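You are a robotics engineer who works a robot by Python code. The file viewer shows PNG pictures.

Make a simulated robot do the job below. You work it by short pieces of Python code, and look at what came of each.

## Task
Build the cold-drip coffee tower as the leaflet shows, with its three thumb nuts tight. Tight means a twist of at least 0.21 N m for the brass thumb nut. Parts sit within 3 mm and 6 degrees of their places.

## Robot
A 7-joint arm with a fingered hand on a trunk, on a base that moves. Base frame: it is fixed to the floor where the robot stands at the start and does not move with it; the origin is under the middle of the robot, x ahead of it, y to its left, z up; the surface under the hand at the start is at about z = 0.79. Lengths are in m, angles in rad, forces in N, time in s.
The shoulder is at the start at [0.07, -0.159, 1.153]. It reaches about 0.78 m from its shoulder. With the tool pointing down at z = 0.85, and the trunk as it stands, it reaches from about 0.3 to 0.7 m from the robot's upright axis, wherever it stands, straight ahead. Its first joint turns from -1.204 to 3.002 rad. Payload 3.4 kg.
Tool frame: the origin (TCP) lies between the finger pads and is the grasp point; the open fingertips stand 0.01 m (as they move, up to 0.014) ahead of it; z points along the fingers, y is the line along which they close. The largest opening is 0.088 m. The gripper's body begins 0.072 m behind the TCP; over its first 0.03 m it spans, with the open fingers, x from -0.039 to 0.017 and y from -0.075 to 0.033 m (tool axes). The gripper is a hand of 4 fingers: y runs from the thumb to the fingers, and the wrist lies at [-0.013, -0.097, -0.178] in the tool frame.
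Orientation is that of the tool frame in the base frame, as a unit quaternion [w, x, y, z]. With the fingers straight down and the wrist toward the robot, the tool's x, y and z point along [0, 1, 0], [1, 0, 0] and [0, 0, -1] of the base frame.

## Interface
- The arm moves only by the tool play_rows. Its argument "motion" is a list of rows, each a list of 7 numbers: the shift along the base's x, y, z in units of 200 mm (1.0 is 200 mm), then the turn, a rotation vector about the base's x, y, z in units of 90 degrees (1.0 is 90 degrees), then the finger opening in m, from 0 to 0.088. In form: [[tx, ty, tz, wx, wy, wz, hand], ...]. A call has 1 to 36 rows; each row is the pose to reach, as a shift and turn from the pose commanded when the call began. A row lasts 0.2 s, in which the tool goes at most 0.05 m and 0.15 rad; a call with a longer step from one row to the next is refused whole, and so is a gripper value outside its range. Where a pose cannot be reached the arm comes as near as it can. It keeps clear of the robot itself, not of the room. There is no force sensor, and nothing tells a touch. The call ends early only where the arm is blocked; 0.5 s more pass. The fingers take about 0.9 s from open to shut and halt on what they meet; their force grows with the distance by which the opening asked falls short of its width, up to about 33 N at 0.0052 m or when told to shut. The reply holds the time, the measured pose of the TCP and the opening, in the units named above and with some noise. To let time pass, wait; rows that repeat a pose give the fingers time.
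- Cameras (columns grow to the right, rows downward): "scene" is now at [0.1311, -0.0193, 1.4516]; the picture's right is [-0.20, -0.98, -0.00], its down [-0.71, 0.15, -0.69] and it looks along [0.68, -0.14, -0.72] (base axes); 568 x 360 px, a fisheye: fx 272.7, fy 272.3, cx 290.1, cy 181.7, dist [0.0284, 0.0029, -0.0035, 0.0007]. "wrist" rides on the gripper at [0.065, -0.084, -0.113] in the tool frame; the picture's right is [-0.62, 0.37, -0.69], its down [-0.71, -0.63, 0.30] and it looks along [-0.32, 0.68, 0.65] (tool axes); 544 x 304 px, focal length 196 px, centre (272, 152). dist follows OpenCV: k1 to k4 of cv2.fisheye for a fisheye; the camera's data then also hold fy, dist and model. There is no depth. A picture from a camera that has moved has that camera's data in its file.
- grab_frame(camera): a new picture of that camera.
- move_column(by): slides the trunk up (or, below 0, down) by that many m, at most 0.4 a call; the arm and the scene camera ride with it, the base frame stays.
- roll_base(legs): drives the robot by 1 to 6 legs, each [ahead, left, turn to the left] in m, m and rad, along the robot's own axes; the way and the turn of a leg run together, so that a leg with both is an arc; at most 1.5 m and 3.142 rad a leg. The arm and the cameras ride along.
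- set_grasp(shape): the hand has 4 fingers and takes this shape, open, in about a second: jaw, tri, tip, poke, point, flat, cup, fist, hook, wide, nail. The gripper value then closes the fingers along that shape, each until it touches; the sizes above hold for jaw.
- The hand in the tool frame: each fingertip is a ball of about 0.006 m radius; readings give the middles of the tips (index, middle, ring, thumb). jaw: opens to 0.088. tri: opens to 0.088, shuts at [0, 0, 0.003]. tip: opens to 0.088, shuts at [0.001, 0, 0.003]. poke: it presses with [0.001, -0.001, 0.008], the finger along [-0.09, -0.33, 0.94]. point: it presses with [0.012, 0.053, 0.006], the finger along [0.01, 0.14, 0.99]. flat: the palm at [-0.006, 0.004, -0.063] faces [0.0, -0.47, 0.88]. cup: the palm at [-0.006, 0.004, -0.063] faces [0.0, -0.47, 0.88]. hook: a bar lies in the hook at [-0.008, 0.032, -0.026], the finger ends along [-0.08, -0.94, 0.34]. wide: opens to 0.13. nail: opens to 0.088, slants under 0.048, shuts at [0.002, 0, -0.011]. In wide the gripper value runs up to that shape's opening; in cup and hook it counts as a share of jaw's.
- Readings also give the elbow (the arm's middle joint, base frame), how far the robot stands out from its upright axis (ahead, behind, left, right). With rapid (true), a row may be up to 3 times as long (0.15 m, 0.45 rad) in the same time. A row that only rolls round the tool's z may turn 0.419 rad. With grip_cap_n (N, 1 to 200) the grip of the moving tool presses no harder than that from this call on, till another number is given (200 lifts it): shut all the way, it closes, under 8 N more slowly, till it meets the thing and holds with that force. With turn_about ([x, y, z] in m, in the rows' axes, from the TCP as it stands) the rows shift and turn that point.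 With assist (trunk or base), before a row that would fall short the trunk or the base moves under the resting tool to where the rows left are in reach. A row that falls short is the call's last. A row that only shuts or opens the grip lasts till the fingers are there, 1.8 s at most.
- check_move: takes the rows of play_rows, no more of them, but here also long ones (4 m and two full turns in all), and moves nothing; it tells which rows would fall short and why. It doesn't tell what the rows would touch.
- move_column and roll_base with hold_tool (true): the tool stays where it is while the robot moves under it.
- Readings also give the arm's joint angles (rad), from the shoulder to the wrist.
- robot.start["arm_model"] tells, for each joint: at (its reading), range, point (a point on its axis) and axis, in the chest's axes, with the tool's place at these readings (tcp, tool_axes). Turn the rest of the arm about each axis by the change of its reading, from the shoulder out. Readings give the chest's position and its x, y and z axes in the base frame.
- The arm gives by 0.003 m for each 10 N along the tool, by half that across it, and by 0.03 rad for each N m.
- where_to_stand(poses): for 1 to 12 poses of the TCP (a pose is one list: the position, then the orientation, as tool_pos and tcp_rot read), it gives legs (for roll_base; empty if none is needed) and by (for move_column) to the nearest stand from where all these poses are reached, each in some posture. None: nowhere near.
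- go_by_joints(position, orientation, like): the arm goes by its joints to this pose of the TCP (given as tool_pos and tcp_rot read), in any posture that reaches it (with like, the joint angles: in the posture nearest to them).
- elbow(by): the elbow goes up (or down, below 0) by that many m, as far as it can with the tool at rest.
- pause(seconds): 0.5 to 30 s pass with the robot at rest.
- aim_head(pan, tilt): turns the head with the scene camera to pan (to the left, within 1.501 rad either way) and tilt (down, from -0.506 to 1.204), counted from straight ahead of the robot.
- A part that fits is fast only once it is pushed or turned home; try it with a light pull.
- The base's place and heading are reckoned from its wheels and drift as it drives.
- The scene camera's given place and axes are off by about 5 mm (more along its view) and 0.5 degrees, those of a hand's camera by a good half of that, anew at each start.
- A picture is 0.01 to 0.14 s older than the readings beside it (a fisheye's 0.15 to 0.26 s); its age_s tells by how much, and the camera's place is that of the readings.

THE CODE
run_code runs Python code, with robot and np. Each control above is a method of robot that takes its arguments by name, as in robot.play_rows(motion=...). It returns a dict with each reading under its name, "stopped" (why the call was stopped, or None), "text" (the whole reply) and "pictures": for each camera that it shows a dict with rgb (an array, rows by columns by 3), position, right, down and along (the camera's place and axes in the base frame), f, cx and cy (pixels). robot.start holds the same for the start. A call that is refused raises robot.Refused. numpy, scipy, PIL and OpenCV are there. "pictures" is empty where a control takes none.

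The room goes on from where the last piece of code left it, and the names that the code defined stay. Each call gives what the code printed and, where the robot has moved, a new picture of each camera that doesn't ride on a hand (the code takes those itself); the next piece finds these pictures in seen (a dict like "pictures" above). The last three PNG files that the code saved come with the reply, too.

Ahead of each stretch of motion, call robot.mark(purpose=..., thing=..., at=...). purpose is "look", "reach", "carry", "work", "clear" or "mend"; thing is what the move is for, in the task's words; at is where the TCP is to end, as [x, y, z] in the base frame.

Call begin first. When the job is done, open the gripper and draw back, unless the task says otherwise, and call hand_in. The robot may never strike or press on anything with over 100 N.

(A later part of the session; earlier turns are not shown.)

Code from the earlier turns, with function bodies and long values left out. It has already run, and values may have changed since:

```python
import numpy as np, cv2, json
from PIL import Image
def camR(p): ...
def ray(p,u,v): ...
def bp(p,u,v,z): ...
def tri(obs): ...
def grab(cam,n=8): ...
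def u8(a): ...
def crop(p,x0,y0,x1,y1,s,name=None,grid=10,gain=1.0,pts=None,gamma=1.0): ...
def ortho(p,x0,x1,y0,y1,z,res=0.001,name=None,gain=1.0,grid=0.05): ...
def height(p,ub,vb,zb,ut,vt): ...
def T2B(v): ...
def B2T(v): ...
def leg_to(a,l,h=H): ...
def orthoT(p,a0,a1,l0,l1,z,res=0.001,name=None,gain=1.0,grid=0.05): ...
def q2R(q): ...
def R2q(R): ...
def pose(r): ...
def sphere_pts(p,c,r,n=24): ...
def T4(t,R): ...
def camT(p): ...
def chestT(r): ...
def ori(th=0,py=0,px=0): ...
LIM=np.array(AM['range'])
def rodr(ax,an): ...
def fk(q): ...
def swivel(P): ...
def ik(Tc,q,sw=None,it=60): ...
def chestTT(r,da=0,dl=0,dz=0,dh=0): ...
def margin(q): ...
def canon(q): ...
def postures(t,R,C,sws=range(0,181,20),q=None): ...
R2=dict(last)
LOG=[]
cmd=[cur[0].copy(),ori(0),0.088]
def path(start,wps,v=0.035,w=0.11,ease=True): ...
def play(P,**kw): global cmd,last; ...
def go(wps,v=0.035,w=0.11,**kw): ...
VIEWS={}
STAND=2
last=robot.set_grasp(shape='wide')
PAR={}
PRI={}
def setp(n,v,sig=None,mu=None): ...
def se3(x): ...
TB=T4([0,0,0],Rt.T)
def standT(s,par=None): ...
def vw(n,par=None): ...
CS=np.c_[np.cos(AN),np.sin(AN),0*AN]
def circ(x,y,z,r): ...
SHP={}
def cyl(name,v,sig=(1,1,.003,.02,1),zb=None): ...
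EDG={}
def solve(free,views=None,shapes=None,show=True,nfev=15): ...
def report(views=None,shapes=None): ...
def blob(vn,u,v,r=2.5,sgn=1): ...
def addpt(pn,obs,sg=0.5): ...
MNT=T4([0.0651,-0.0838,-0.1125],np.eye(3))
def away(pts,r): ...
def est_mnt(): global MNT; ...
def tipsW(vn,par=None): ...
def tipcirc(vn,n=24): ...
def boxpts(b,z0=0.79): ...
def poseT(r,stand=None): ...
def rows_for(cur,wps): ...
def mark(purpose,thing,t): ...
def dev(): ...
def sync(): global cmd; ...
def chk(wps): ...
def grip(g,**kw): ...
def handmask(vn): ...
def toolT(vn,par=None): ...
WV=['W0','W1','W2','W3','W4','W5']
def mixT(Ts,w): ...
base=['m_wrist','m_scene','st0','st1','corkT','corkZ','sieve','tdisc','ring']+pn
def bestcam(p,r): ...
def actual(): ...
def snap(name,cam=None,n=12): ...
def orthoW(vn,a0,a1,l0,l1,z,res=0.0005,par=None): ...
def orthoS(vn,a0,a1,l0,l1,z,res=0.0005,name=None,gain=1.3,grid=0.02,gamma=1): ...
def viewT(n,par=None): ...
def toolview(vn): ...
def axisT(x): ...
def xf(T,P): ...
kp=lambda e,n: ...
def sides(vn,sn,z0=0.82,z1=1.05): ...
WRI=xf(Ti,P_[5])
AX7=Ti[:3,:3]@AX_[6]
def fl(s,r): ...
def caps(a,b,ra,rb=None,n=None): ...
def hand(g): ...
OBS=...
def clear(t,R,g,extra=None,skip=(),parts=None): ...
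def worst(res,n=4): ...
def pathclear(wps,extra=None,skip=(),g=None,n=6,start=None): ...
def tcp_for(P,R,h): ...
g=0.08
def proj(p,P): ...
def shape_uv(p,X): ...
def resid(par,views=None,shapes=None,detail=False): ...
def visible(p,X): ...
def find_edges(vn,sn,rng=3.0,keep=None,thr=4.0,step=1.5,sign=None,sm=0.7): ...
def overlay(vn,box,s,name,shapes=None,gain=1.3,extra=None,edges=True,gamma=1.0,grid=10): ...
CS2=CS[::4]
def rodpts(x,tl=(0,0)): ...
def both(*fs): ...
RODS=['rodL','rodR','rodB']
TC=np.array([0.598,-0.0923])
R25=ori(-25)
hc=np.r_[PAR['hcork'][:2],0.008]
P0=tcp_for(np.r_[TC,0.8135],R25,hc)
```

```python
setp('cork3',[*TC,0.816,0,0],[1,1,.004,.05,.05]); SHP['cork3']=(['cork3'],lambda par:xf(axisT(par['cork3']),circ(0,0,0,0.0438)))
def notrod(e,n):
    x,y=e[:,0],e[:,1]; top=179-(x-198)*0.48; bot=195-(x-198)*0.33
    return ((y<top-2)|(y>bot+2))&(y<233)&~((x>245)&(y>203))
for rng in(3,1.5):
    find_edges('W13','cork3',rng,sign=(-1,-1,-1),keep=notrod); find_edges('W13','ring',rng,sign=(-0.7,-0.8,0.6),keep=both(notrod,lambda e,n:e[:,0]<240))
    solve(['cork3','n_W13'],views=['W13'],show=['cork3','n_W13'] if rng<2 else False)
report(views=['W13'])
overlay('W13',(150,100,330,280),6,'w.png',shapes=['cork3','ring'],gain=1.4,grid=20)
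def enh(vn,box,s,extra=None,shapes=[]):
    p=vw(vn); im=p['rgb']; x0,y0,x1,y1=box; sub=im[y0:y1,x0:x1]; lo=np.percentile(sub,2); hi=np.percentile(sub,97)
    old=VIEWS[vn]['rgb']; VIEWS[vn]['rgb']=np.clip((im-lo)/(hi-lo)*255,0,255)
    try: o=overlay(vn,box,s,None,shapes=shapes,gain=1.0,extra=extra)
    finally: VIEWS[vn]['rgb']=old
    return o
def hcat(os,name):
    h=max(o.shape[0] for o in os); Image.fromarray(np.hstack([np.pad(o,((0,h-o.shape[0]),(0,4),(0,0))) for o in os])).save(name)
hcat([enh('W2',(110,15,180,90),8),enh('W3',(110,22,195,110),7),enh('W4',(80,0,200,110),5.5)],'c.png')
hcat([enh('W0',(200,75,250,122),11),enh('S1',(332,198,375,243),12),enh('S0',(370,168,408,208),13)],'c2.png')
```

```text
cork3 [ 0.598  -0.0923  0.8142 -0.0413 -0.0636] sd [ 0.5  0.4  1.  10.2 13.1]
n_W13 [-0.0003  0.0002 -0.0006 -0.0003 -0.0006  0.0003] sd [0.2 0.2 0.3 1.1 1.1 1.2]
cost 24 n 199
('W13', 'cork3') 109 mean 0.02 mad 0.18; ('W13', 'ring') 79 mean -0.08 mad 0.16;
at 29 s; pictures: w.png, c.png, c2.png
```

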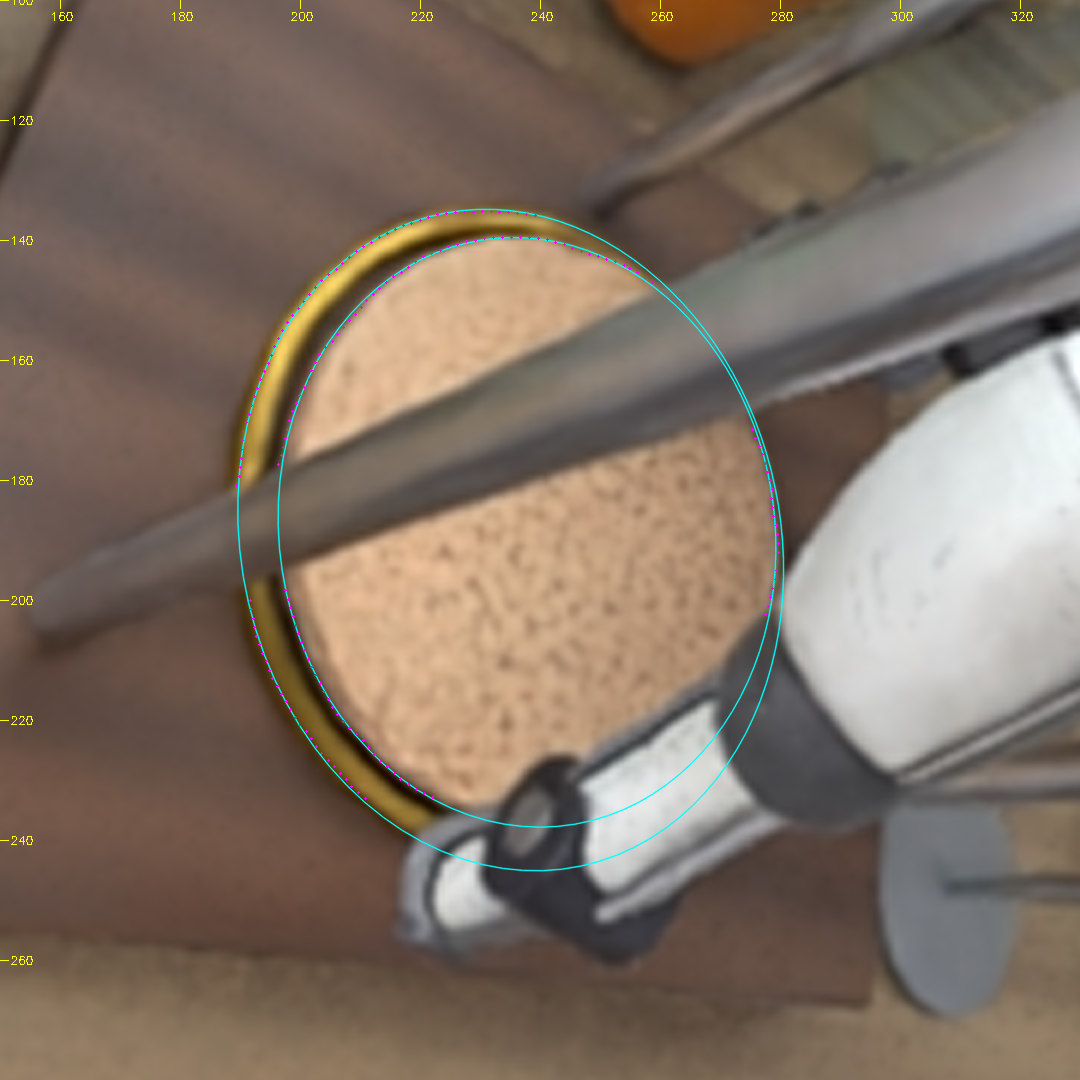

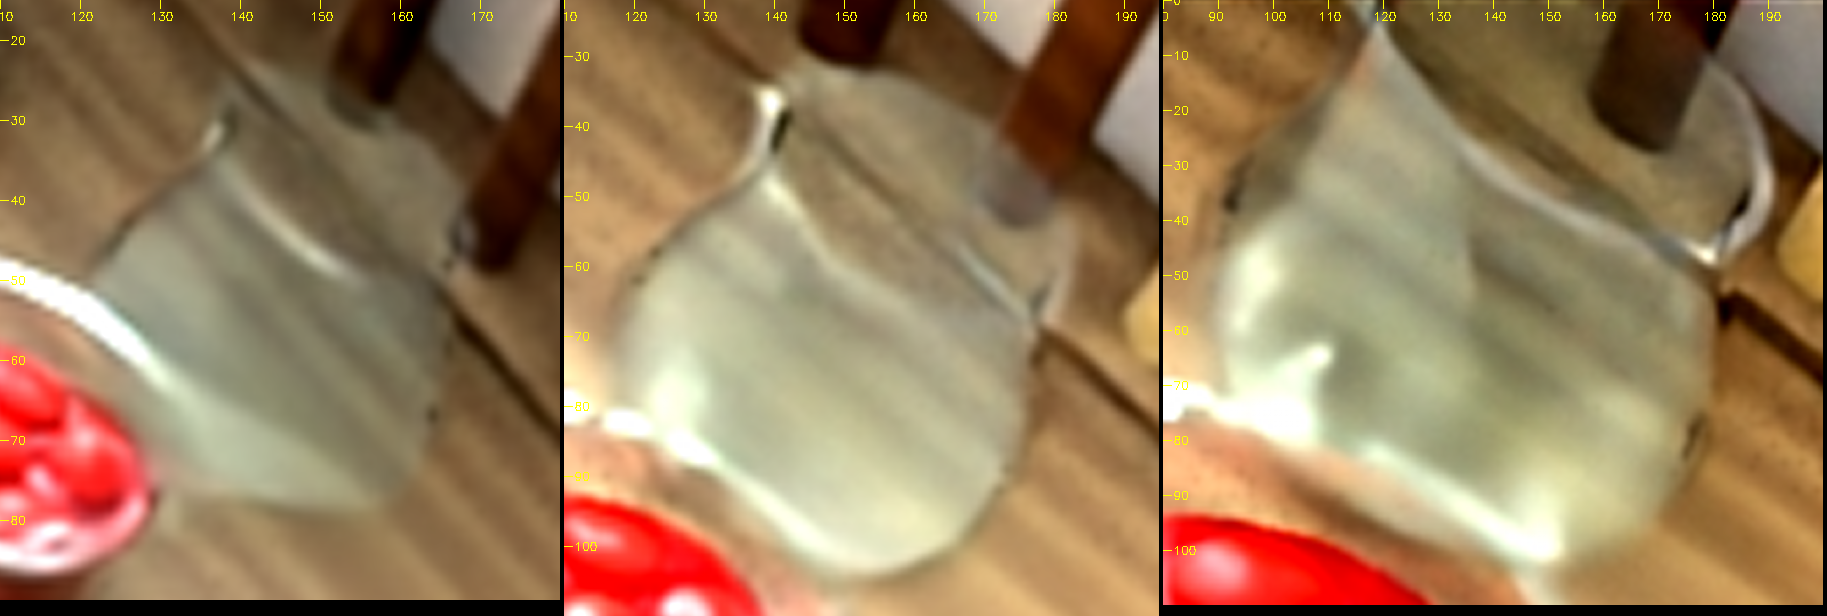

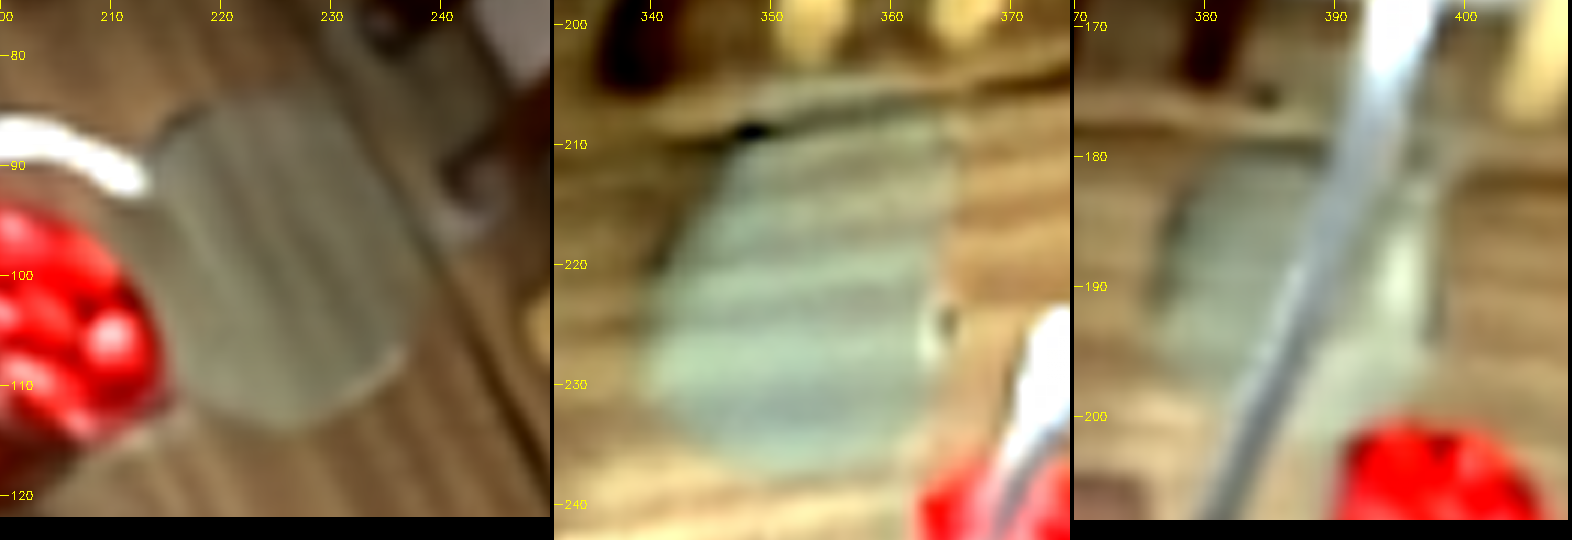

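```python
setp('car',[0.742,-0.220,0.031,0.037,0.012,0.037,0.035,0.026,0.058,0.028,0.070],[1,1,.004,.004,.003,.004,.006,.004,.006,.004,.01])
ZT=0.7902
def lathe(x,y,prof,z0=0): return np.concatenate([CS[::2]*r+[x,y,z0+z] for r,z in prof])
SHP['carB']=(['car'],lambda par:(lambda c:lathe(c[0],c[1],[(c[2],0),(c[3],c[4]),(c[5],c[6]),(c[7],c[8])],ZT))(par['car']))
SHP['carR']=(['car'],lambda par:(lambda c:lathe(c[0],c[1],[(c[9],c[10])],ZT))(par['car']))
sh=['carB','carR']
hcat([enh('W2',(110,15,180,90),8,shapes=sh),enh('W3',(110,22,195,110),7,shapes=sh),enh('W4',(80,0,200,110),5.5,shapes=sh)],'c.png')
hcat([enh('W0',(200,75,250,122),11,shapes=sh),enh('S1',(332,198,375,243),12,shapes=sh),enh('W12',(290,80,380,140),7,shapes=sh)],'c2.png')
def chestW(r=None,stand=None): return standT(STAND if stand is None else stand)@TB@chestT(last if r is None else r)
def follow(P,q=None,C=None):
    q=np.array(last['joint angles']) if q is None else q; C=chestW() if C is None else C; Ci=np.linalg.inv(C); out=[]
    for t,R,g in P:
        q,e=ik(Ci@T4(t,R),q,None,20); out.append(q.copy())
    return out
q=np.array(R2['joint angles']); prev=(np.array([0.536,-0.454,1.0756]),ori(0),0.088)
for r,c_ in LOG:
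    q=follow(path(prev,[tuple(c_)],0.02),q,chestW(r))[-1]; prev=tuple(c_)
    print(np.round(q-r['joint angles'],2),round(np.degrees(swivel(fk(q)[1]))),round(np.degrees(swivel(fk(r['joint angles'])[1]))),r['chest position'][2])
    q=np.array(r['joint angles'])
```

```text
[ 0.    0.01  0.01  0.    0.01 -0.02 -0.02] -24 -25 1.1547
[-0.    0.01  0.01 -0.01  0.   -0.02 -0.01] -24 -25 1.1547
[ 0.    0.01  0.    0.    0.01  0.   -0.01] -27 -27 1.1547
[-0.01  0.   -0.   -0.    0.01  0.01 -0.01] -28 -28 1.1547
[-0.01  0.01 -0.   -0.01  0.01  0.01 -0.01] -28 -28 1.1547
[-0.01  0.   -0.   -0.01 -0.    0.    0.01] -26 -26 1.1547
[-0.01  0.01  0.   -0.01 -0.01  0.    0.01] -29 -29 1.1547
[-0.01  0.02  0.02 -0.03 -0.05 -0.01  0.03] -28 -29 1.1529
[-0.01  0.02  0.01 -0.02 -0.04 -0.01  0.03] -28 -29 1.1528
[-0.01  0.01  0.01 -0.01 -0.03 -0.01  0.02] -28 -29 1.1537
[-0.    0.01  0.   -0.01 -0.03 -0.    0.02] -27 -27 1.1534
[-0.09 -0.38 -0.2  -0.   -0.29  0.08  0.6 ] -39 -15 1.153
[-0.01 -0.14 -0.1  -0.   -0.25 -0.06  0.37] -21 -12 1.1526
[-0.01 -0.01 -0.02  0.   -0.06 -0.01  0.07] -11 -10 1.1533
[-0.    0.02  0.01  0.   -0.02  0.01  0.  ] -9 -10 1.1533
[-0.    0.02  0.    0.   -0.02  0.01  0.  ] -9 -10 1.1533
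at 29 s; pictures: c.png, c2.png
```

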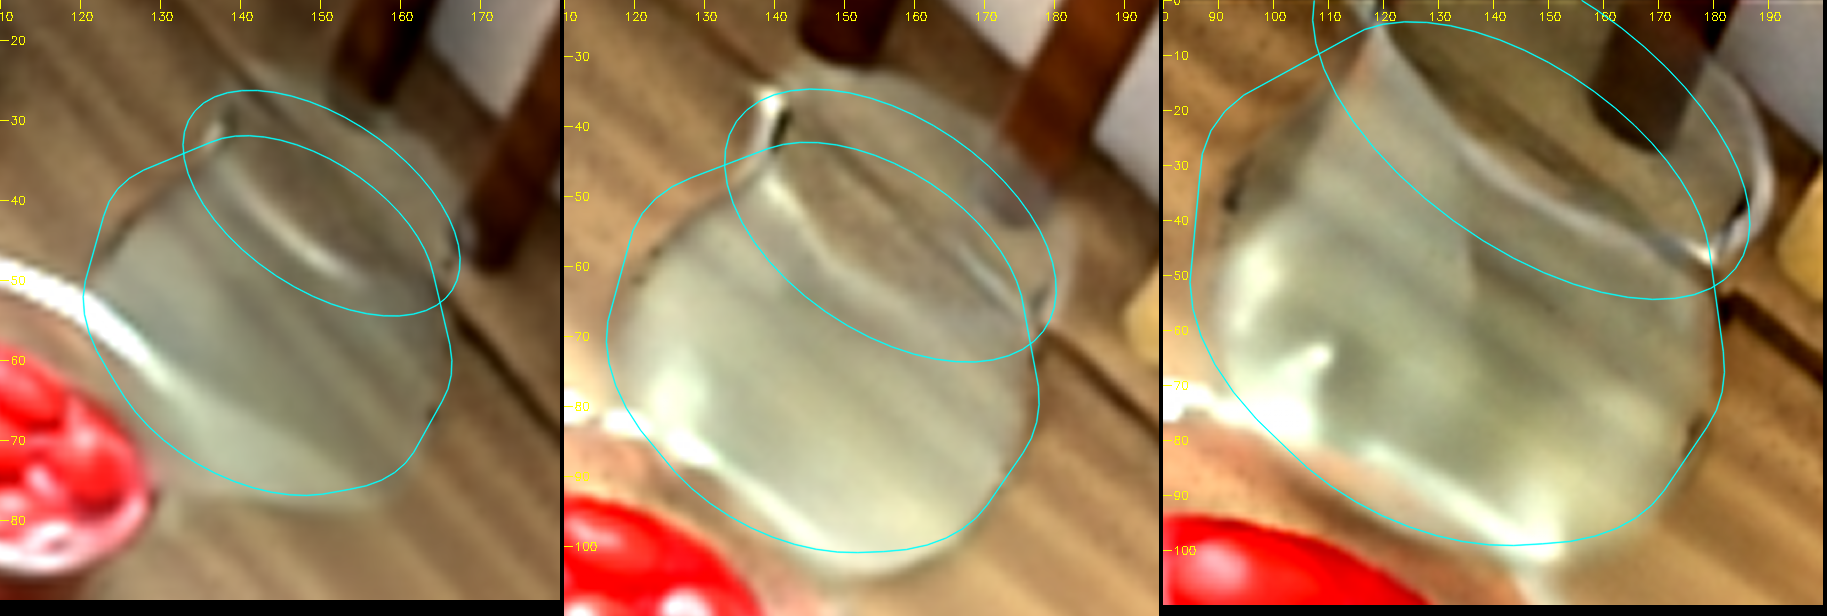

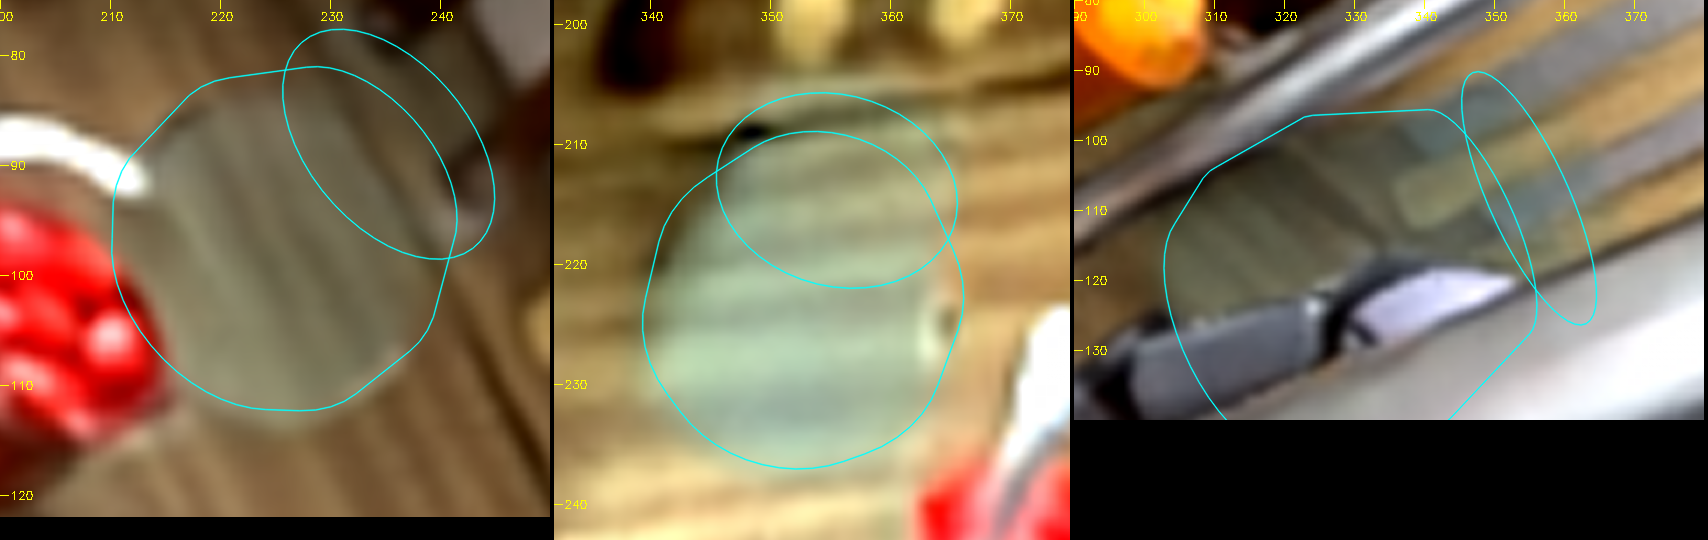

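```python
PAR['car'][:]=[0.742,-0.2215,0.033,0.036,0.008,0.0345,0.030,0.025,0.064,0.0265,0.076]; PRI['car']=(PAR['car'].copy(),PRI['car'][1])
GS=(1,-0.5,-0.7)
def box_(x0,y0,x1,y1): return lambda e,n:(e[:,0]>x0)&(e[:,0]<x1)&(e[:,1]>y0)&(e[:,1]<y1)
def below(vn,sn,z):
    x=PAR[sn]; a,b=proj(vw(vn),np.array([[x[0],x[1],ZT],[x[0],x[1],z]])); d=(b-a)/np.linalg.norm(b-a)
    return lambda e,n:(n@d<0.55)&((e-b)@d<0)
def above(vn,sn):
    x=PAR[sn]; a,b=proj(vw(vn),np.array([[x[0],x[1],ZT],[x[0],x[1],ZT+0.07]])); d=(b-a)/np.linalg.norm(b-a)
    return lambda e,n:(n@d>-0.1)
for rng in(2.5,1.5):
    for v,bad in(('W1',(100,48,134,90)),('W2',(100,49,136,90)),('W3',(100,78,148,120)),('W4',(60,68,152,120)),('W0',(190,86,219,120)),('S1',(0,0,1,1))):
        nb=lambda e,n,b=box_(*bad):~b(e,n)
        find_edges(v,'carB',rng,sign=GS,thr=1.0,keep=both(below(v,'car',0.845),nb),sm=1.2)
        find_edges(v,'carR',rng,sign=GS,thr=1.0,keep=above(v,'car'),sm=1.2)
    solve(['car'],shapes=sh,show=rng<2)
hcat([enh('W2',(110,15,180,90),8,shapes=sh),enh('W3',(110,22,195,110),7,shapes=sh),enh('W4',(80,0,200,110),5.5,shapes=sh)],'c.png')
def armspheres(q,C):
    T,P,_=fk(q); P=xf(C,P); return np.r_[caps(P[5],P[4],0.040,0.043,14),caps(P[4],P[3],0.045,0.05,7),caps(P[3],P[1],0.052,0.052,14)]
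def obsdist(S,skip=()):
    res={}; X=S[:,:3]
    for o,ob in OBS.items():
        if o in skip: continue
        if o=='table': d=np.where(X[:,0]>0.5-S[:,3],X[:,2]-ob[3],1)
        elif len(ob)==6:
            q=np.maximum(np.array(ob[0::2])-X,X-np.array(ob[1::2])); d=np.linalg.norm(np.maximum(q,0),axis=1)+np.minimum(q.max(1),0)
        else:
            dr=np.hypot(X[:,0]-ob[0],X[:,1]-ob[1])-ob[2]; dz=X[:,2]-ob[3]
            d=np.hypot(np.maximum(dr,0),np.maximum(dz,0))+np.minimum(np.maximum(dr,dz),0)
        res[o]=float((d-S[:,3]).min())
    return res
_hand=hand
def hand(g):
    o=_hand(g); cp=MNT[:3,3]-MNT[:3,2]*0.010
    o['cam']=np.r_[[np.r_[cp,0.019]],caps(cp,WRI+AX7*0.065,0.007)]; return o
def plan(wps,extra=None,skip=(),g=None,n=6,start=None,q=None,C=None,check=True):
    st=cmd if start is None else start; P=path(st,wps,0.01,0.05); C=chestW() if C is None else C; Q=follow(P,q,C); res={}
    for (t,R,gg),qq in zip(P,Q):
        r=clear(t,R,gg if g is None else g,extra,skip)
        r.update({('arm',o):v for o,v in obsdist(armspheres(qq,C),skip).items()})
        for k,v in r.items(): res[k]=min(res.get(k,9),v)
    Q=np.array(Q); m=np.minimum(Q-LIM[:,0],LIM[:,1]-Q).min(0)
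    print(worst(res,n),'| margin',m.round(2),'| q',Q[-1].round(2),'sw %.0f'%np.degrees(swivel(fk(Q[-1])[1])),'|',chk(wps) if check and start is None else '')
    return Q[-1]
OBS['wall']=(0.875,1.5,-2,2,0,3); OBS['leaflet']=(0.69,0.9,-0.035,0.40,0.79,1.12)
for i in range(6): OBS['sp%d'%i]=(0.831,-0.114-0.046*i,0.009,0.915 if i<3 else 0.897)
cc=PAR['car'][:2]
for th in(0,15,30):
    wp=[([0.55,-0.092,0.86],ori(-12),0.085),([0.49,-0.13,0.89],ori(-5),0.07),([0.49,-0.22,0.92],ori(0),0.07),([0.57,-0.27,0.94],ori(th/2),0.07),([0.70,-0.245,0.93],ori(th),0.07),([cc[0],cc[1],0.895],ori(th),0.07),([cc[0],cc[1],0.853],ori(th),0.07)]
    plan(wp,skip=['carafe'])
```

```text
car [ 0.7441 -0.221   0.0354  0.0365  0.0059  0.0348  0.0281  0.0245  0.0643
  0.027   0.0779] sd [0.2 0.1 0.2 0.1 1.1 0.4 1.4 4.  6.  0.1 0.3]
cost 206 n 459
[('fing/rodR', 7.7), ('fing/rodB', 10.8), ('cam/rodR', 12.4), ('thumb/berry', 13.2), ('palm/rodR', 14.4), ('palm/rodL', 19.7)] | margin [0.15 0.23 2.08 0.04 2.3  1.37 2.82] | q [ 1.91  0.48  0.23  1.13 -0.43 -0.18 -0.1 ] sw 22 | every row is in reach
[('fing/rodR', 7.7), ('fing/rodB', 10.8), ('thumb/berry', 13.5), ('palm/rodR', 14.4), ('palm/rodL', 19.7), ('wrist/rodL', 21.8)] | margin [0.12 0.23 1.99 0.04 2.18 1.37 2.49] | q [ 1.78  0.66  0.57  1.02 -0.51 -0.37 -0.51] sw 41 | every row is in reach
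[('fing/rodR', 7.7), ('fing/rodB', 10.8), ('palm/rodR', 14.4), ('fing/sp2', 18.0), ('thumb/berry', 18.3), ('palm/rodL', 19.7)] | margin [0.08 0.23 1.78 0.04 2.09 1.37 2.05] | q [ 1.65  0.68  0.78  0.83 -0.39 -0.6  -0.95] sw 49 | every row is in reach
at 29 s; pictures: scene, c.png
```

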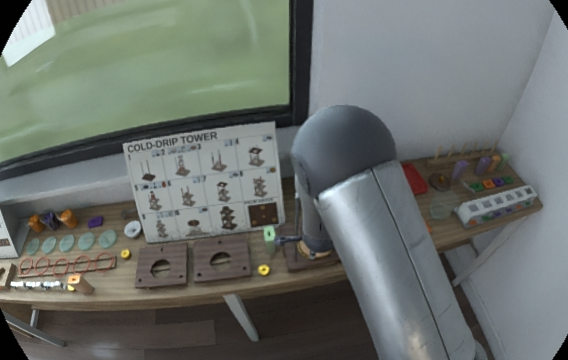

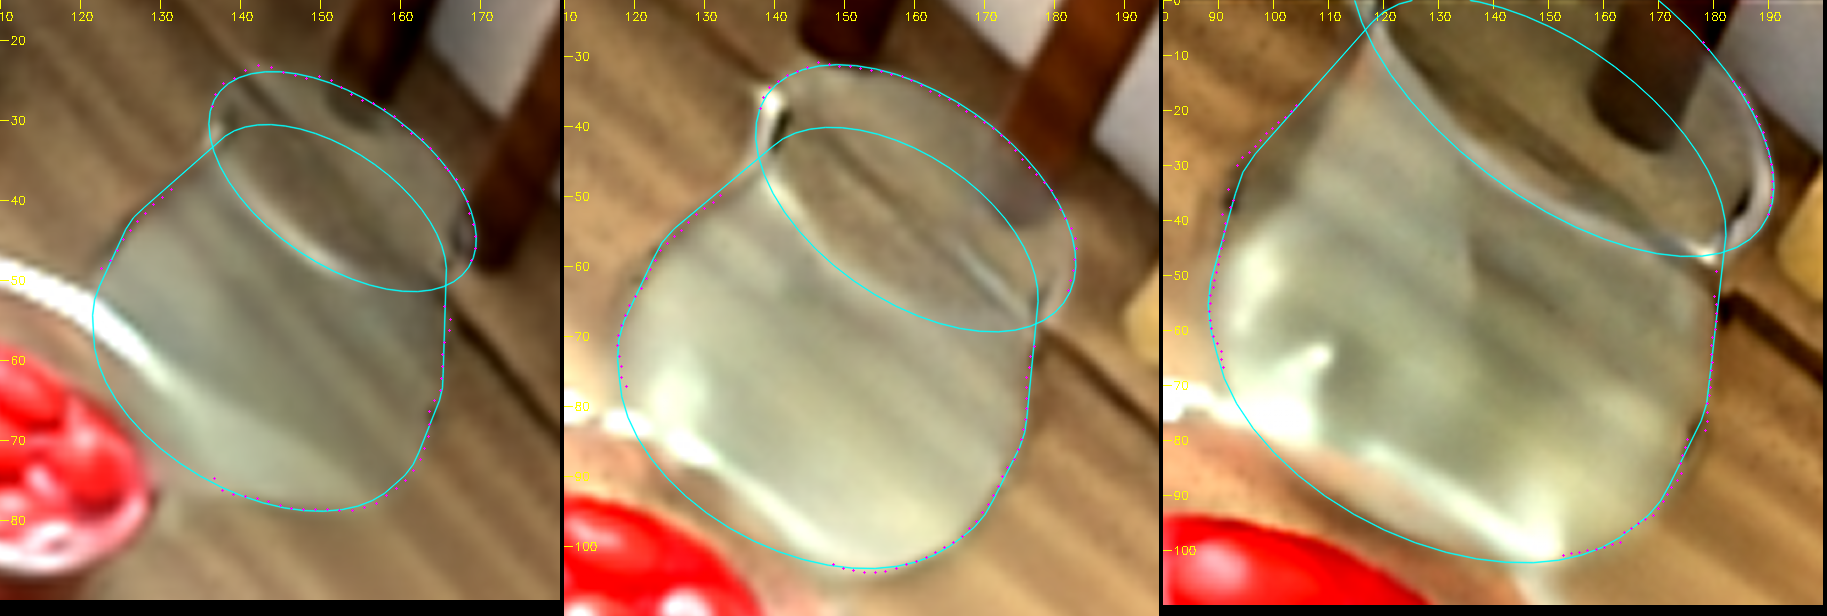

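```python
sync(); cc=PAR['car'][:2]; Rg=ori(15)
wp=[([0.55,-0.092,0.858],ori(-12),0.085),([0.492,-0.12,0.875],ori(-8),0.066),([0.492,-0.21,0.905],ori(0),0.066),([0.57,-0.27,0.93],ori(8),0.066),([0.70,-0.245,0.925],Rg,0.072),([cc[0],cc[1],0.893],Rg,0.072)]
plan(wp)
mark('reach','carafe',[cc[0],cc[1],0.861])
go(wp); dev(); print(last['joint angles'],last['fingertips'])
snap('W14'); snap('S14')
hcat([overlay('W14',(100,0,400,304),4,None,shapes=sh,gain=1.3,grid=20),overlay('S14',(275,200,365,280),7,None,shapes=['cork3'],gain=1.4)],'w.png')
```

```text
actual [ 0.5929 -0.0905  0.8435] dev mm [ 0.4 -0.6  2. ] mrad [-6.9  2.4 -2.6]
[('fing/rodR', 9.3), ('fing/rodB', 10.6), ('palm/rodR', 14.3), ('thumb/carafe', 14.4), ('fing/carafe', 16.4), ('palm/rodL', 19.2)] | margin [0.17 0.22 2.03 0.06 2.12 1.33 2.57] | q [ 1.9   0.68  0.53  1.09 -0.57 -0.41 -0.43] sw 42 | every row is in reach
t 33.3 pos [ 0.7425 -0.2206  0.8922] err mm [-1.6  0.4 -0.8] mrad [ 1. -3. -2.] open 0.0707 stopped None
  actual [ 0.7424 -0.2206  0.8921] dev mm [-1.7  0.4 -0.9] mrad [ 1.3 -1.2 -0.6]
[1.916, 0.675, 0.518, 1.108, -0.574, -0.4, -0.419] [[0.0044, 0.041, 0.0043], [-0.0091, 0.0421, 0.0031], [-0.0231, 0.0416, -0.0001], [-0.0001, -0.0426, 0.0022]]
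at 33 s; pictures: scene, w.png
```

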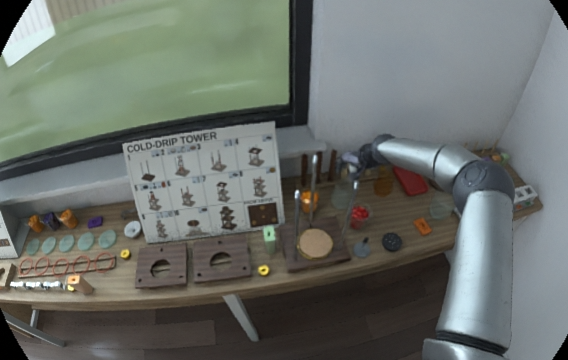

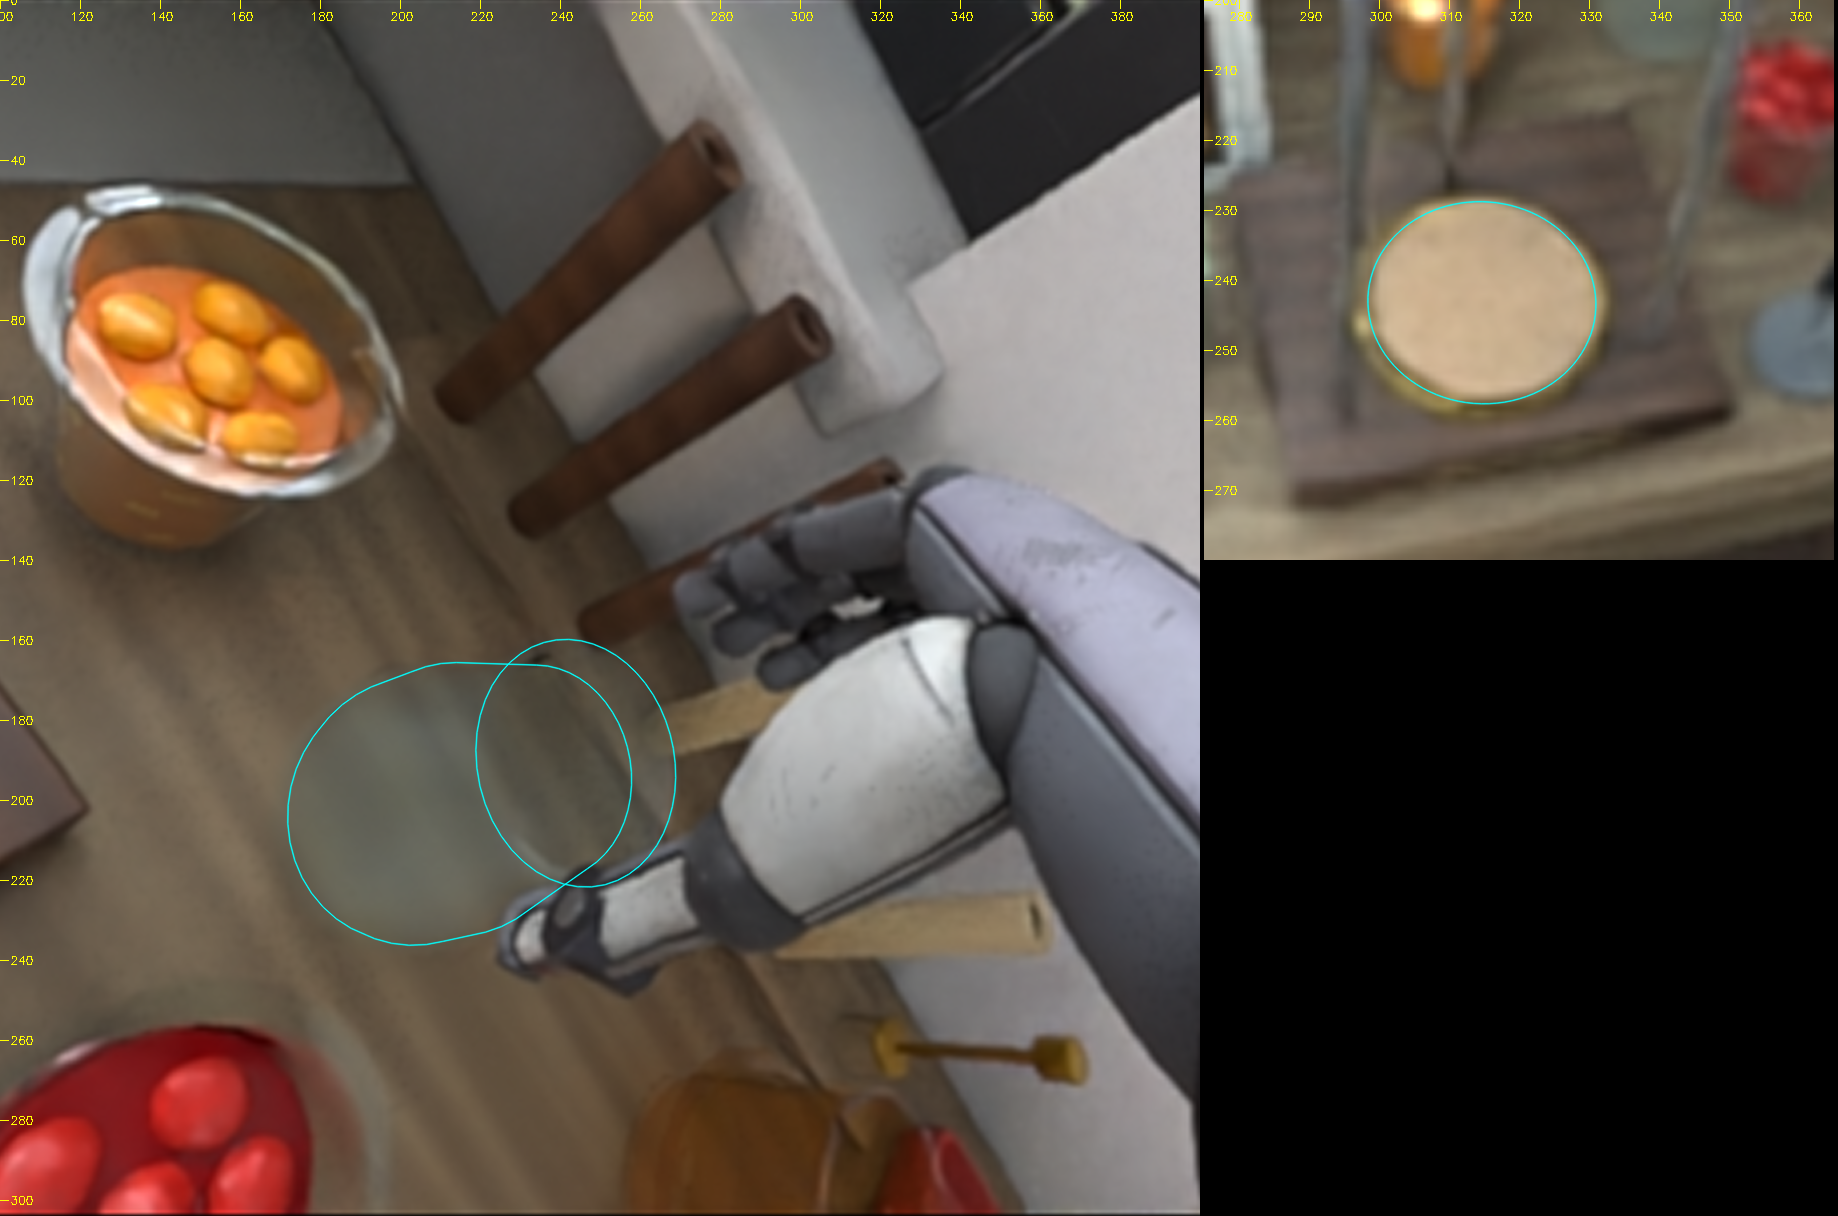

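```python
for rng in(2,1.3):
    find_edges('W14','carB',rng,sign=GS,thr=1.0,keep=lambda e,n:e[:,0]<222,sm=1.2); find_edges('W14','carR',rng,sign=GS,thr=1.0,keep=lambda e,n:(e[:,0]>238)&(e[:,1]<208)&(n[:,0]>-0.1),sm=1.2)
    solve(['car','n_W14'],shapes=sh,show=['car','n_W14'] if rng<2 else False)
sync(); cc=PAR['car'][:2]
Pg=np.r_[cc+0.003*Rg[:2,0],0.8605]
go([(Pg,Rg,0.066)],v=0.015); dev()
grip(0.03,grip_cap_n=12); dev(); print(last['fingertips'])
snap('W15')
setp('berry',[0.648,-0.232,0.864,0.034]); SHP['berry']=(['berry'],lambda par:circ(*par['berry']))
hcat([enh('W15',(160,110,330,270),6,shapes=sh),overlay('W3',(60,60,170,160),5,None,shapes=['berry']),overlay('W4',(0,50,170,190),3,None,shapes=['berry'])],'w.png')
```

```text
car [ 0.7441 -0.221   0.0353  0.0366  0.0049  0.035   0.0272  0.0243  0.0639
  0.027   0.0779] sd [0.2 0.1 0.2 0.1 0.6 0.3 1.2 4.  6.  0.1 0.3]
n_W14 [ 0.0003  0.0001  0.0002 -0.0004  0.0006 -0.0006] sd [0.2 0.2 0.3 1.  1.  1.2]
cost 250 n 603
  actual [ 0.7424 -0.2206  0.8921] dev mm [-1.7  0.4 -0.9] mrad [ 1.3 -1.2 -0.6]
t 35.3 pos [ 0.7457 -0.2173  0.8608] err mm [2.3 0.8 0.3] mrad [ 1. -3. -2.] open 0.0641 stopped None
  actual [ 0.7451 -0.2179  0.8609] dev mm [1.7 0.2 0.4] mrad [ 1.4 -2.2 -1.4]
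t 36.4 pos [ 0.7448 -0.2168  0.8609] err mm [1.4 1.3 0.4] mrad [ 1. -3. -2.] open 0.0468 stopped None
  actual [ 0.7444 -0.2173  0.8609] dev mm [1.  0.8 0.4] mrad [ 1.8 -1.7 -1.2]
[[0.0053, 0.0304, 0.0032], [-0.0083, 0.0304, 0.0025], [-0.0226, 0.0256, 0.0001], [0.0004, -0.0303, 0.0025]]
at 36 s; pictures: scene
```

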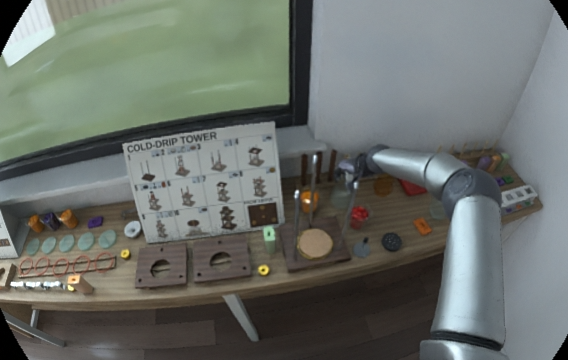

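View /workdir/runs/start0/w.png

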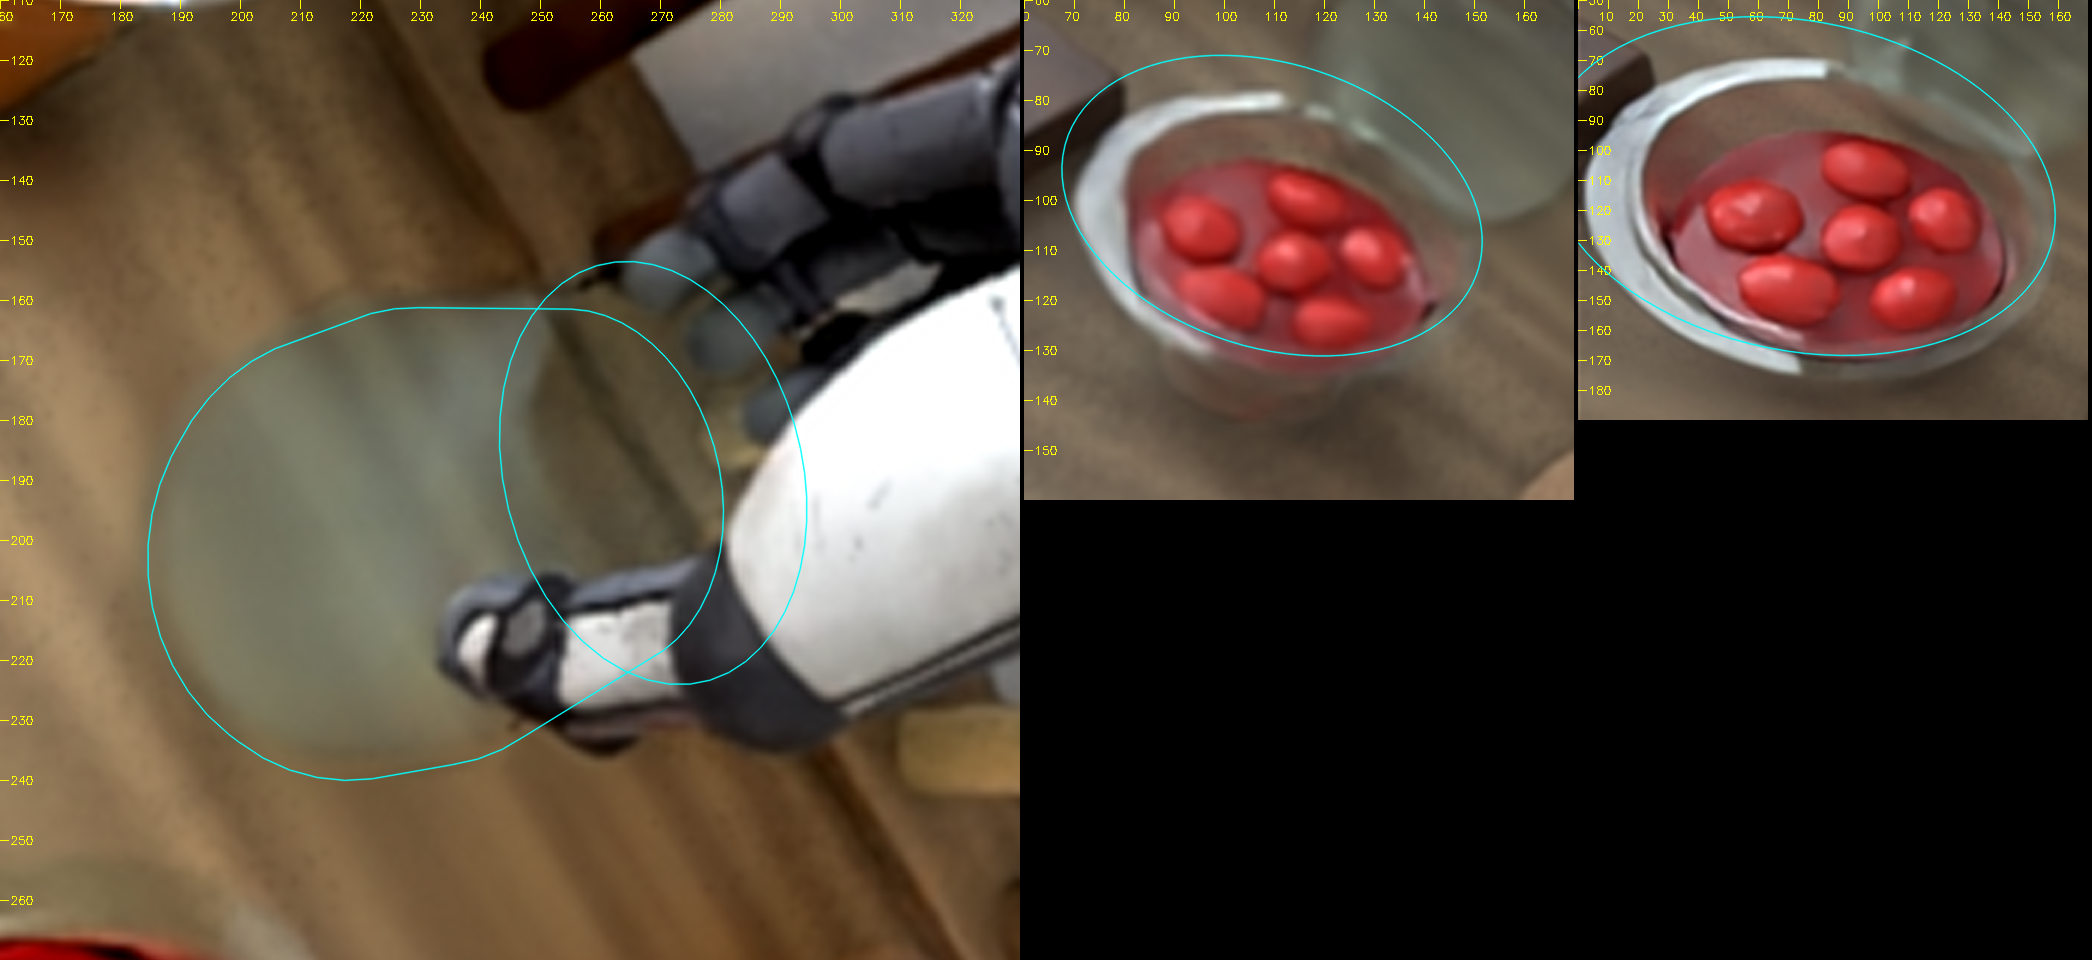

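```python
OBS['berry']=(0.645,-0.234,0.033,0.865); OBS.pop('carafe'); OBS['board']=(0.535,0.68,-0.178,-0.007,0.78,0.816)
def heldlathe(prof,zb,x=0,y=0):  # zb: tool z of the bottom
    return np.concatenate([np.c_[CS2*(r-0.002)+[x,y,zb-z],np.full(len(CS2),0.002)] for r,z in prof])
hcar=heldlathe([(0.0365,0.002),(0.0365,0.015),(0.035,0.03),(0.03,0.045),(0.027,0.076)],0.0707,-0.002,0)
g=0.03
wp=[(Pg+[0,0,0.04],Rg,g),([0.725,-0.24,0.945],Rg,g),([0.62,-0.275,0.95],ori(8),g),([0.52,-0.235,0.94],ori(0),g),([0.503,-0.15,0.91],ori(-8),g),([0.525,-0.095,0.90],ori(-12),g)]
plan(wp,hcar,['table'],0.05)
```

```text
[('fing/rodR', 5.2), ('held/tamper', 9.4), ('held/berry', 11.3), ('held/board', 13.3), ('palm/rodR', 23.4), ('held/rodR', 24.5)] | margin [0.16 0.26 2.01 0.08 2.11 1.47 2.55] | q [ 2.51 -0.14 -0.04  2.37  0.1   0.49  0.2 ] sw -8 | every row is in reach
at 36 s; pictures: scene
```

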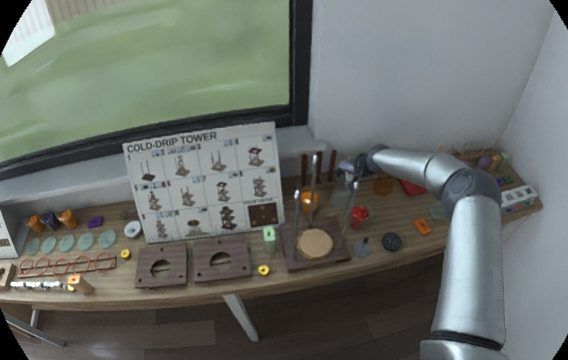

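```python
R20=ori(-18)
wp=[(Pg+[0,0,0.045],Rg,g),([0.73,-0.245,0.955],Rg,g),([0.62,-0.28,0.96],ori(8),g),([0.512,-0.235,0.945],ori(0),g),([0.494,-0.15,0.912],ori(-8),g),([0.525,-0.095,0.903],ori(-12),g),(tcp_for(np.r_[TC,0.829],R20,[-0.002,0,0.0707]),R20,g)]
plan(wp,hcar,['table'],0.05)
mark('carry','carafe',np.r_[TC,0.886])
go(wp,v=0.03); dev(); print(last['fingertips'])
snap('W16'); tv=toolview('W16')
cp_=PAR['car']; CARP=[(cp_[2],0),(cp_[3],cp_[4]),(cp_[5],cp_[6]),(cp_[7],cp_[8])]
FL=np.diag([1.,-1,-1,1])
setp('hcar',[-0.002,0,0.003,0,0],[.004,.004,.001,.03,.03])
SHP['hcarB']=(['hcar'],lambda par:xf(axisT(par['hcar'])@FL,lathe(0,0,CARP,-0.0677)))
SHP['hcarR']=(['hcar'],lambda par:xf(axisT(par['hcar'])@FL,lathe(0,0,[(0.027,0.0779)],-0.0677)))
setp('cork3',[*TC,0.8155,0,0],[1,1,.004,.05,.05])
hcat([enh(tv,(160,110,330,270),5.5,shapes=['hcarB','hcarR']),overlay('W16',(160,110,330,270),5.5,None,shapes=['ring','cork3'])],'w.png')
```

```text
[('fing/rodB', 5.5), ('fing/rodR', 11.6), ('held/board', 13.0), ('palm/rodR', 13.9), ('held/tamper', 17.3), ('held/rodR', 19.1)] | margin [0.11 0.16 2.01 0.04 2.09 1.46 2.55] | q [ 2.41 -0.24 -0.07  2.07  0.23  0.25  0.25] sw -14 | every row is in reach
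t 41.1 pos [ 0.5995 -0.0876  0.902 ] err mm [0.9 2.8 2.3] mrad [4. 1. 7.] open 0.0457 stopped None
  actual [ 0.5997 -0.0882  0.9011] dev mm [1.1 2.2 1.4] mrad [5.9 0.9 6.8]
[[0.0053, 0.0304, 0.0032], [-0.0083, 0.0304, 0.0025], [-0.0231, 0.0252, 0.0007], [0.0004, -0.0303, 0.0025]]
at 41 s; pictures: scene, w.png
```

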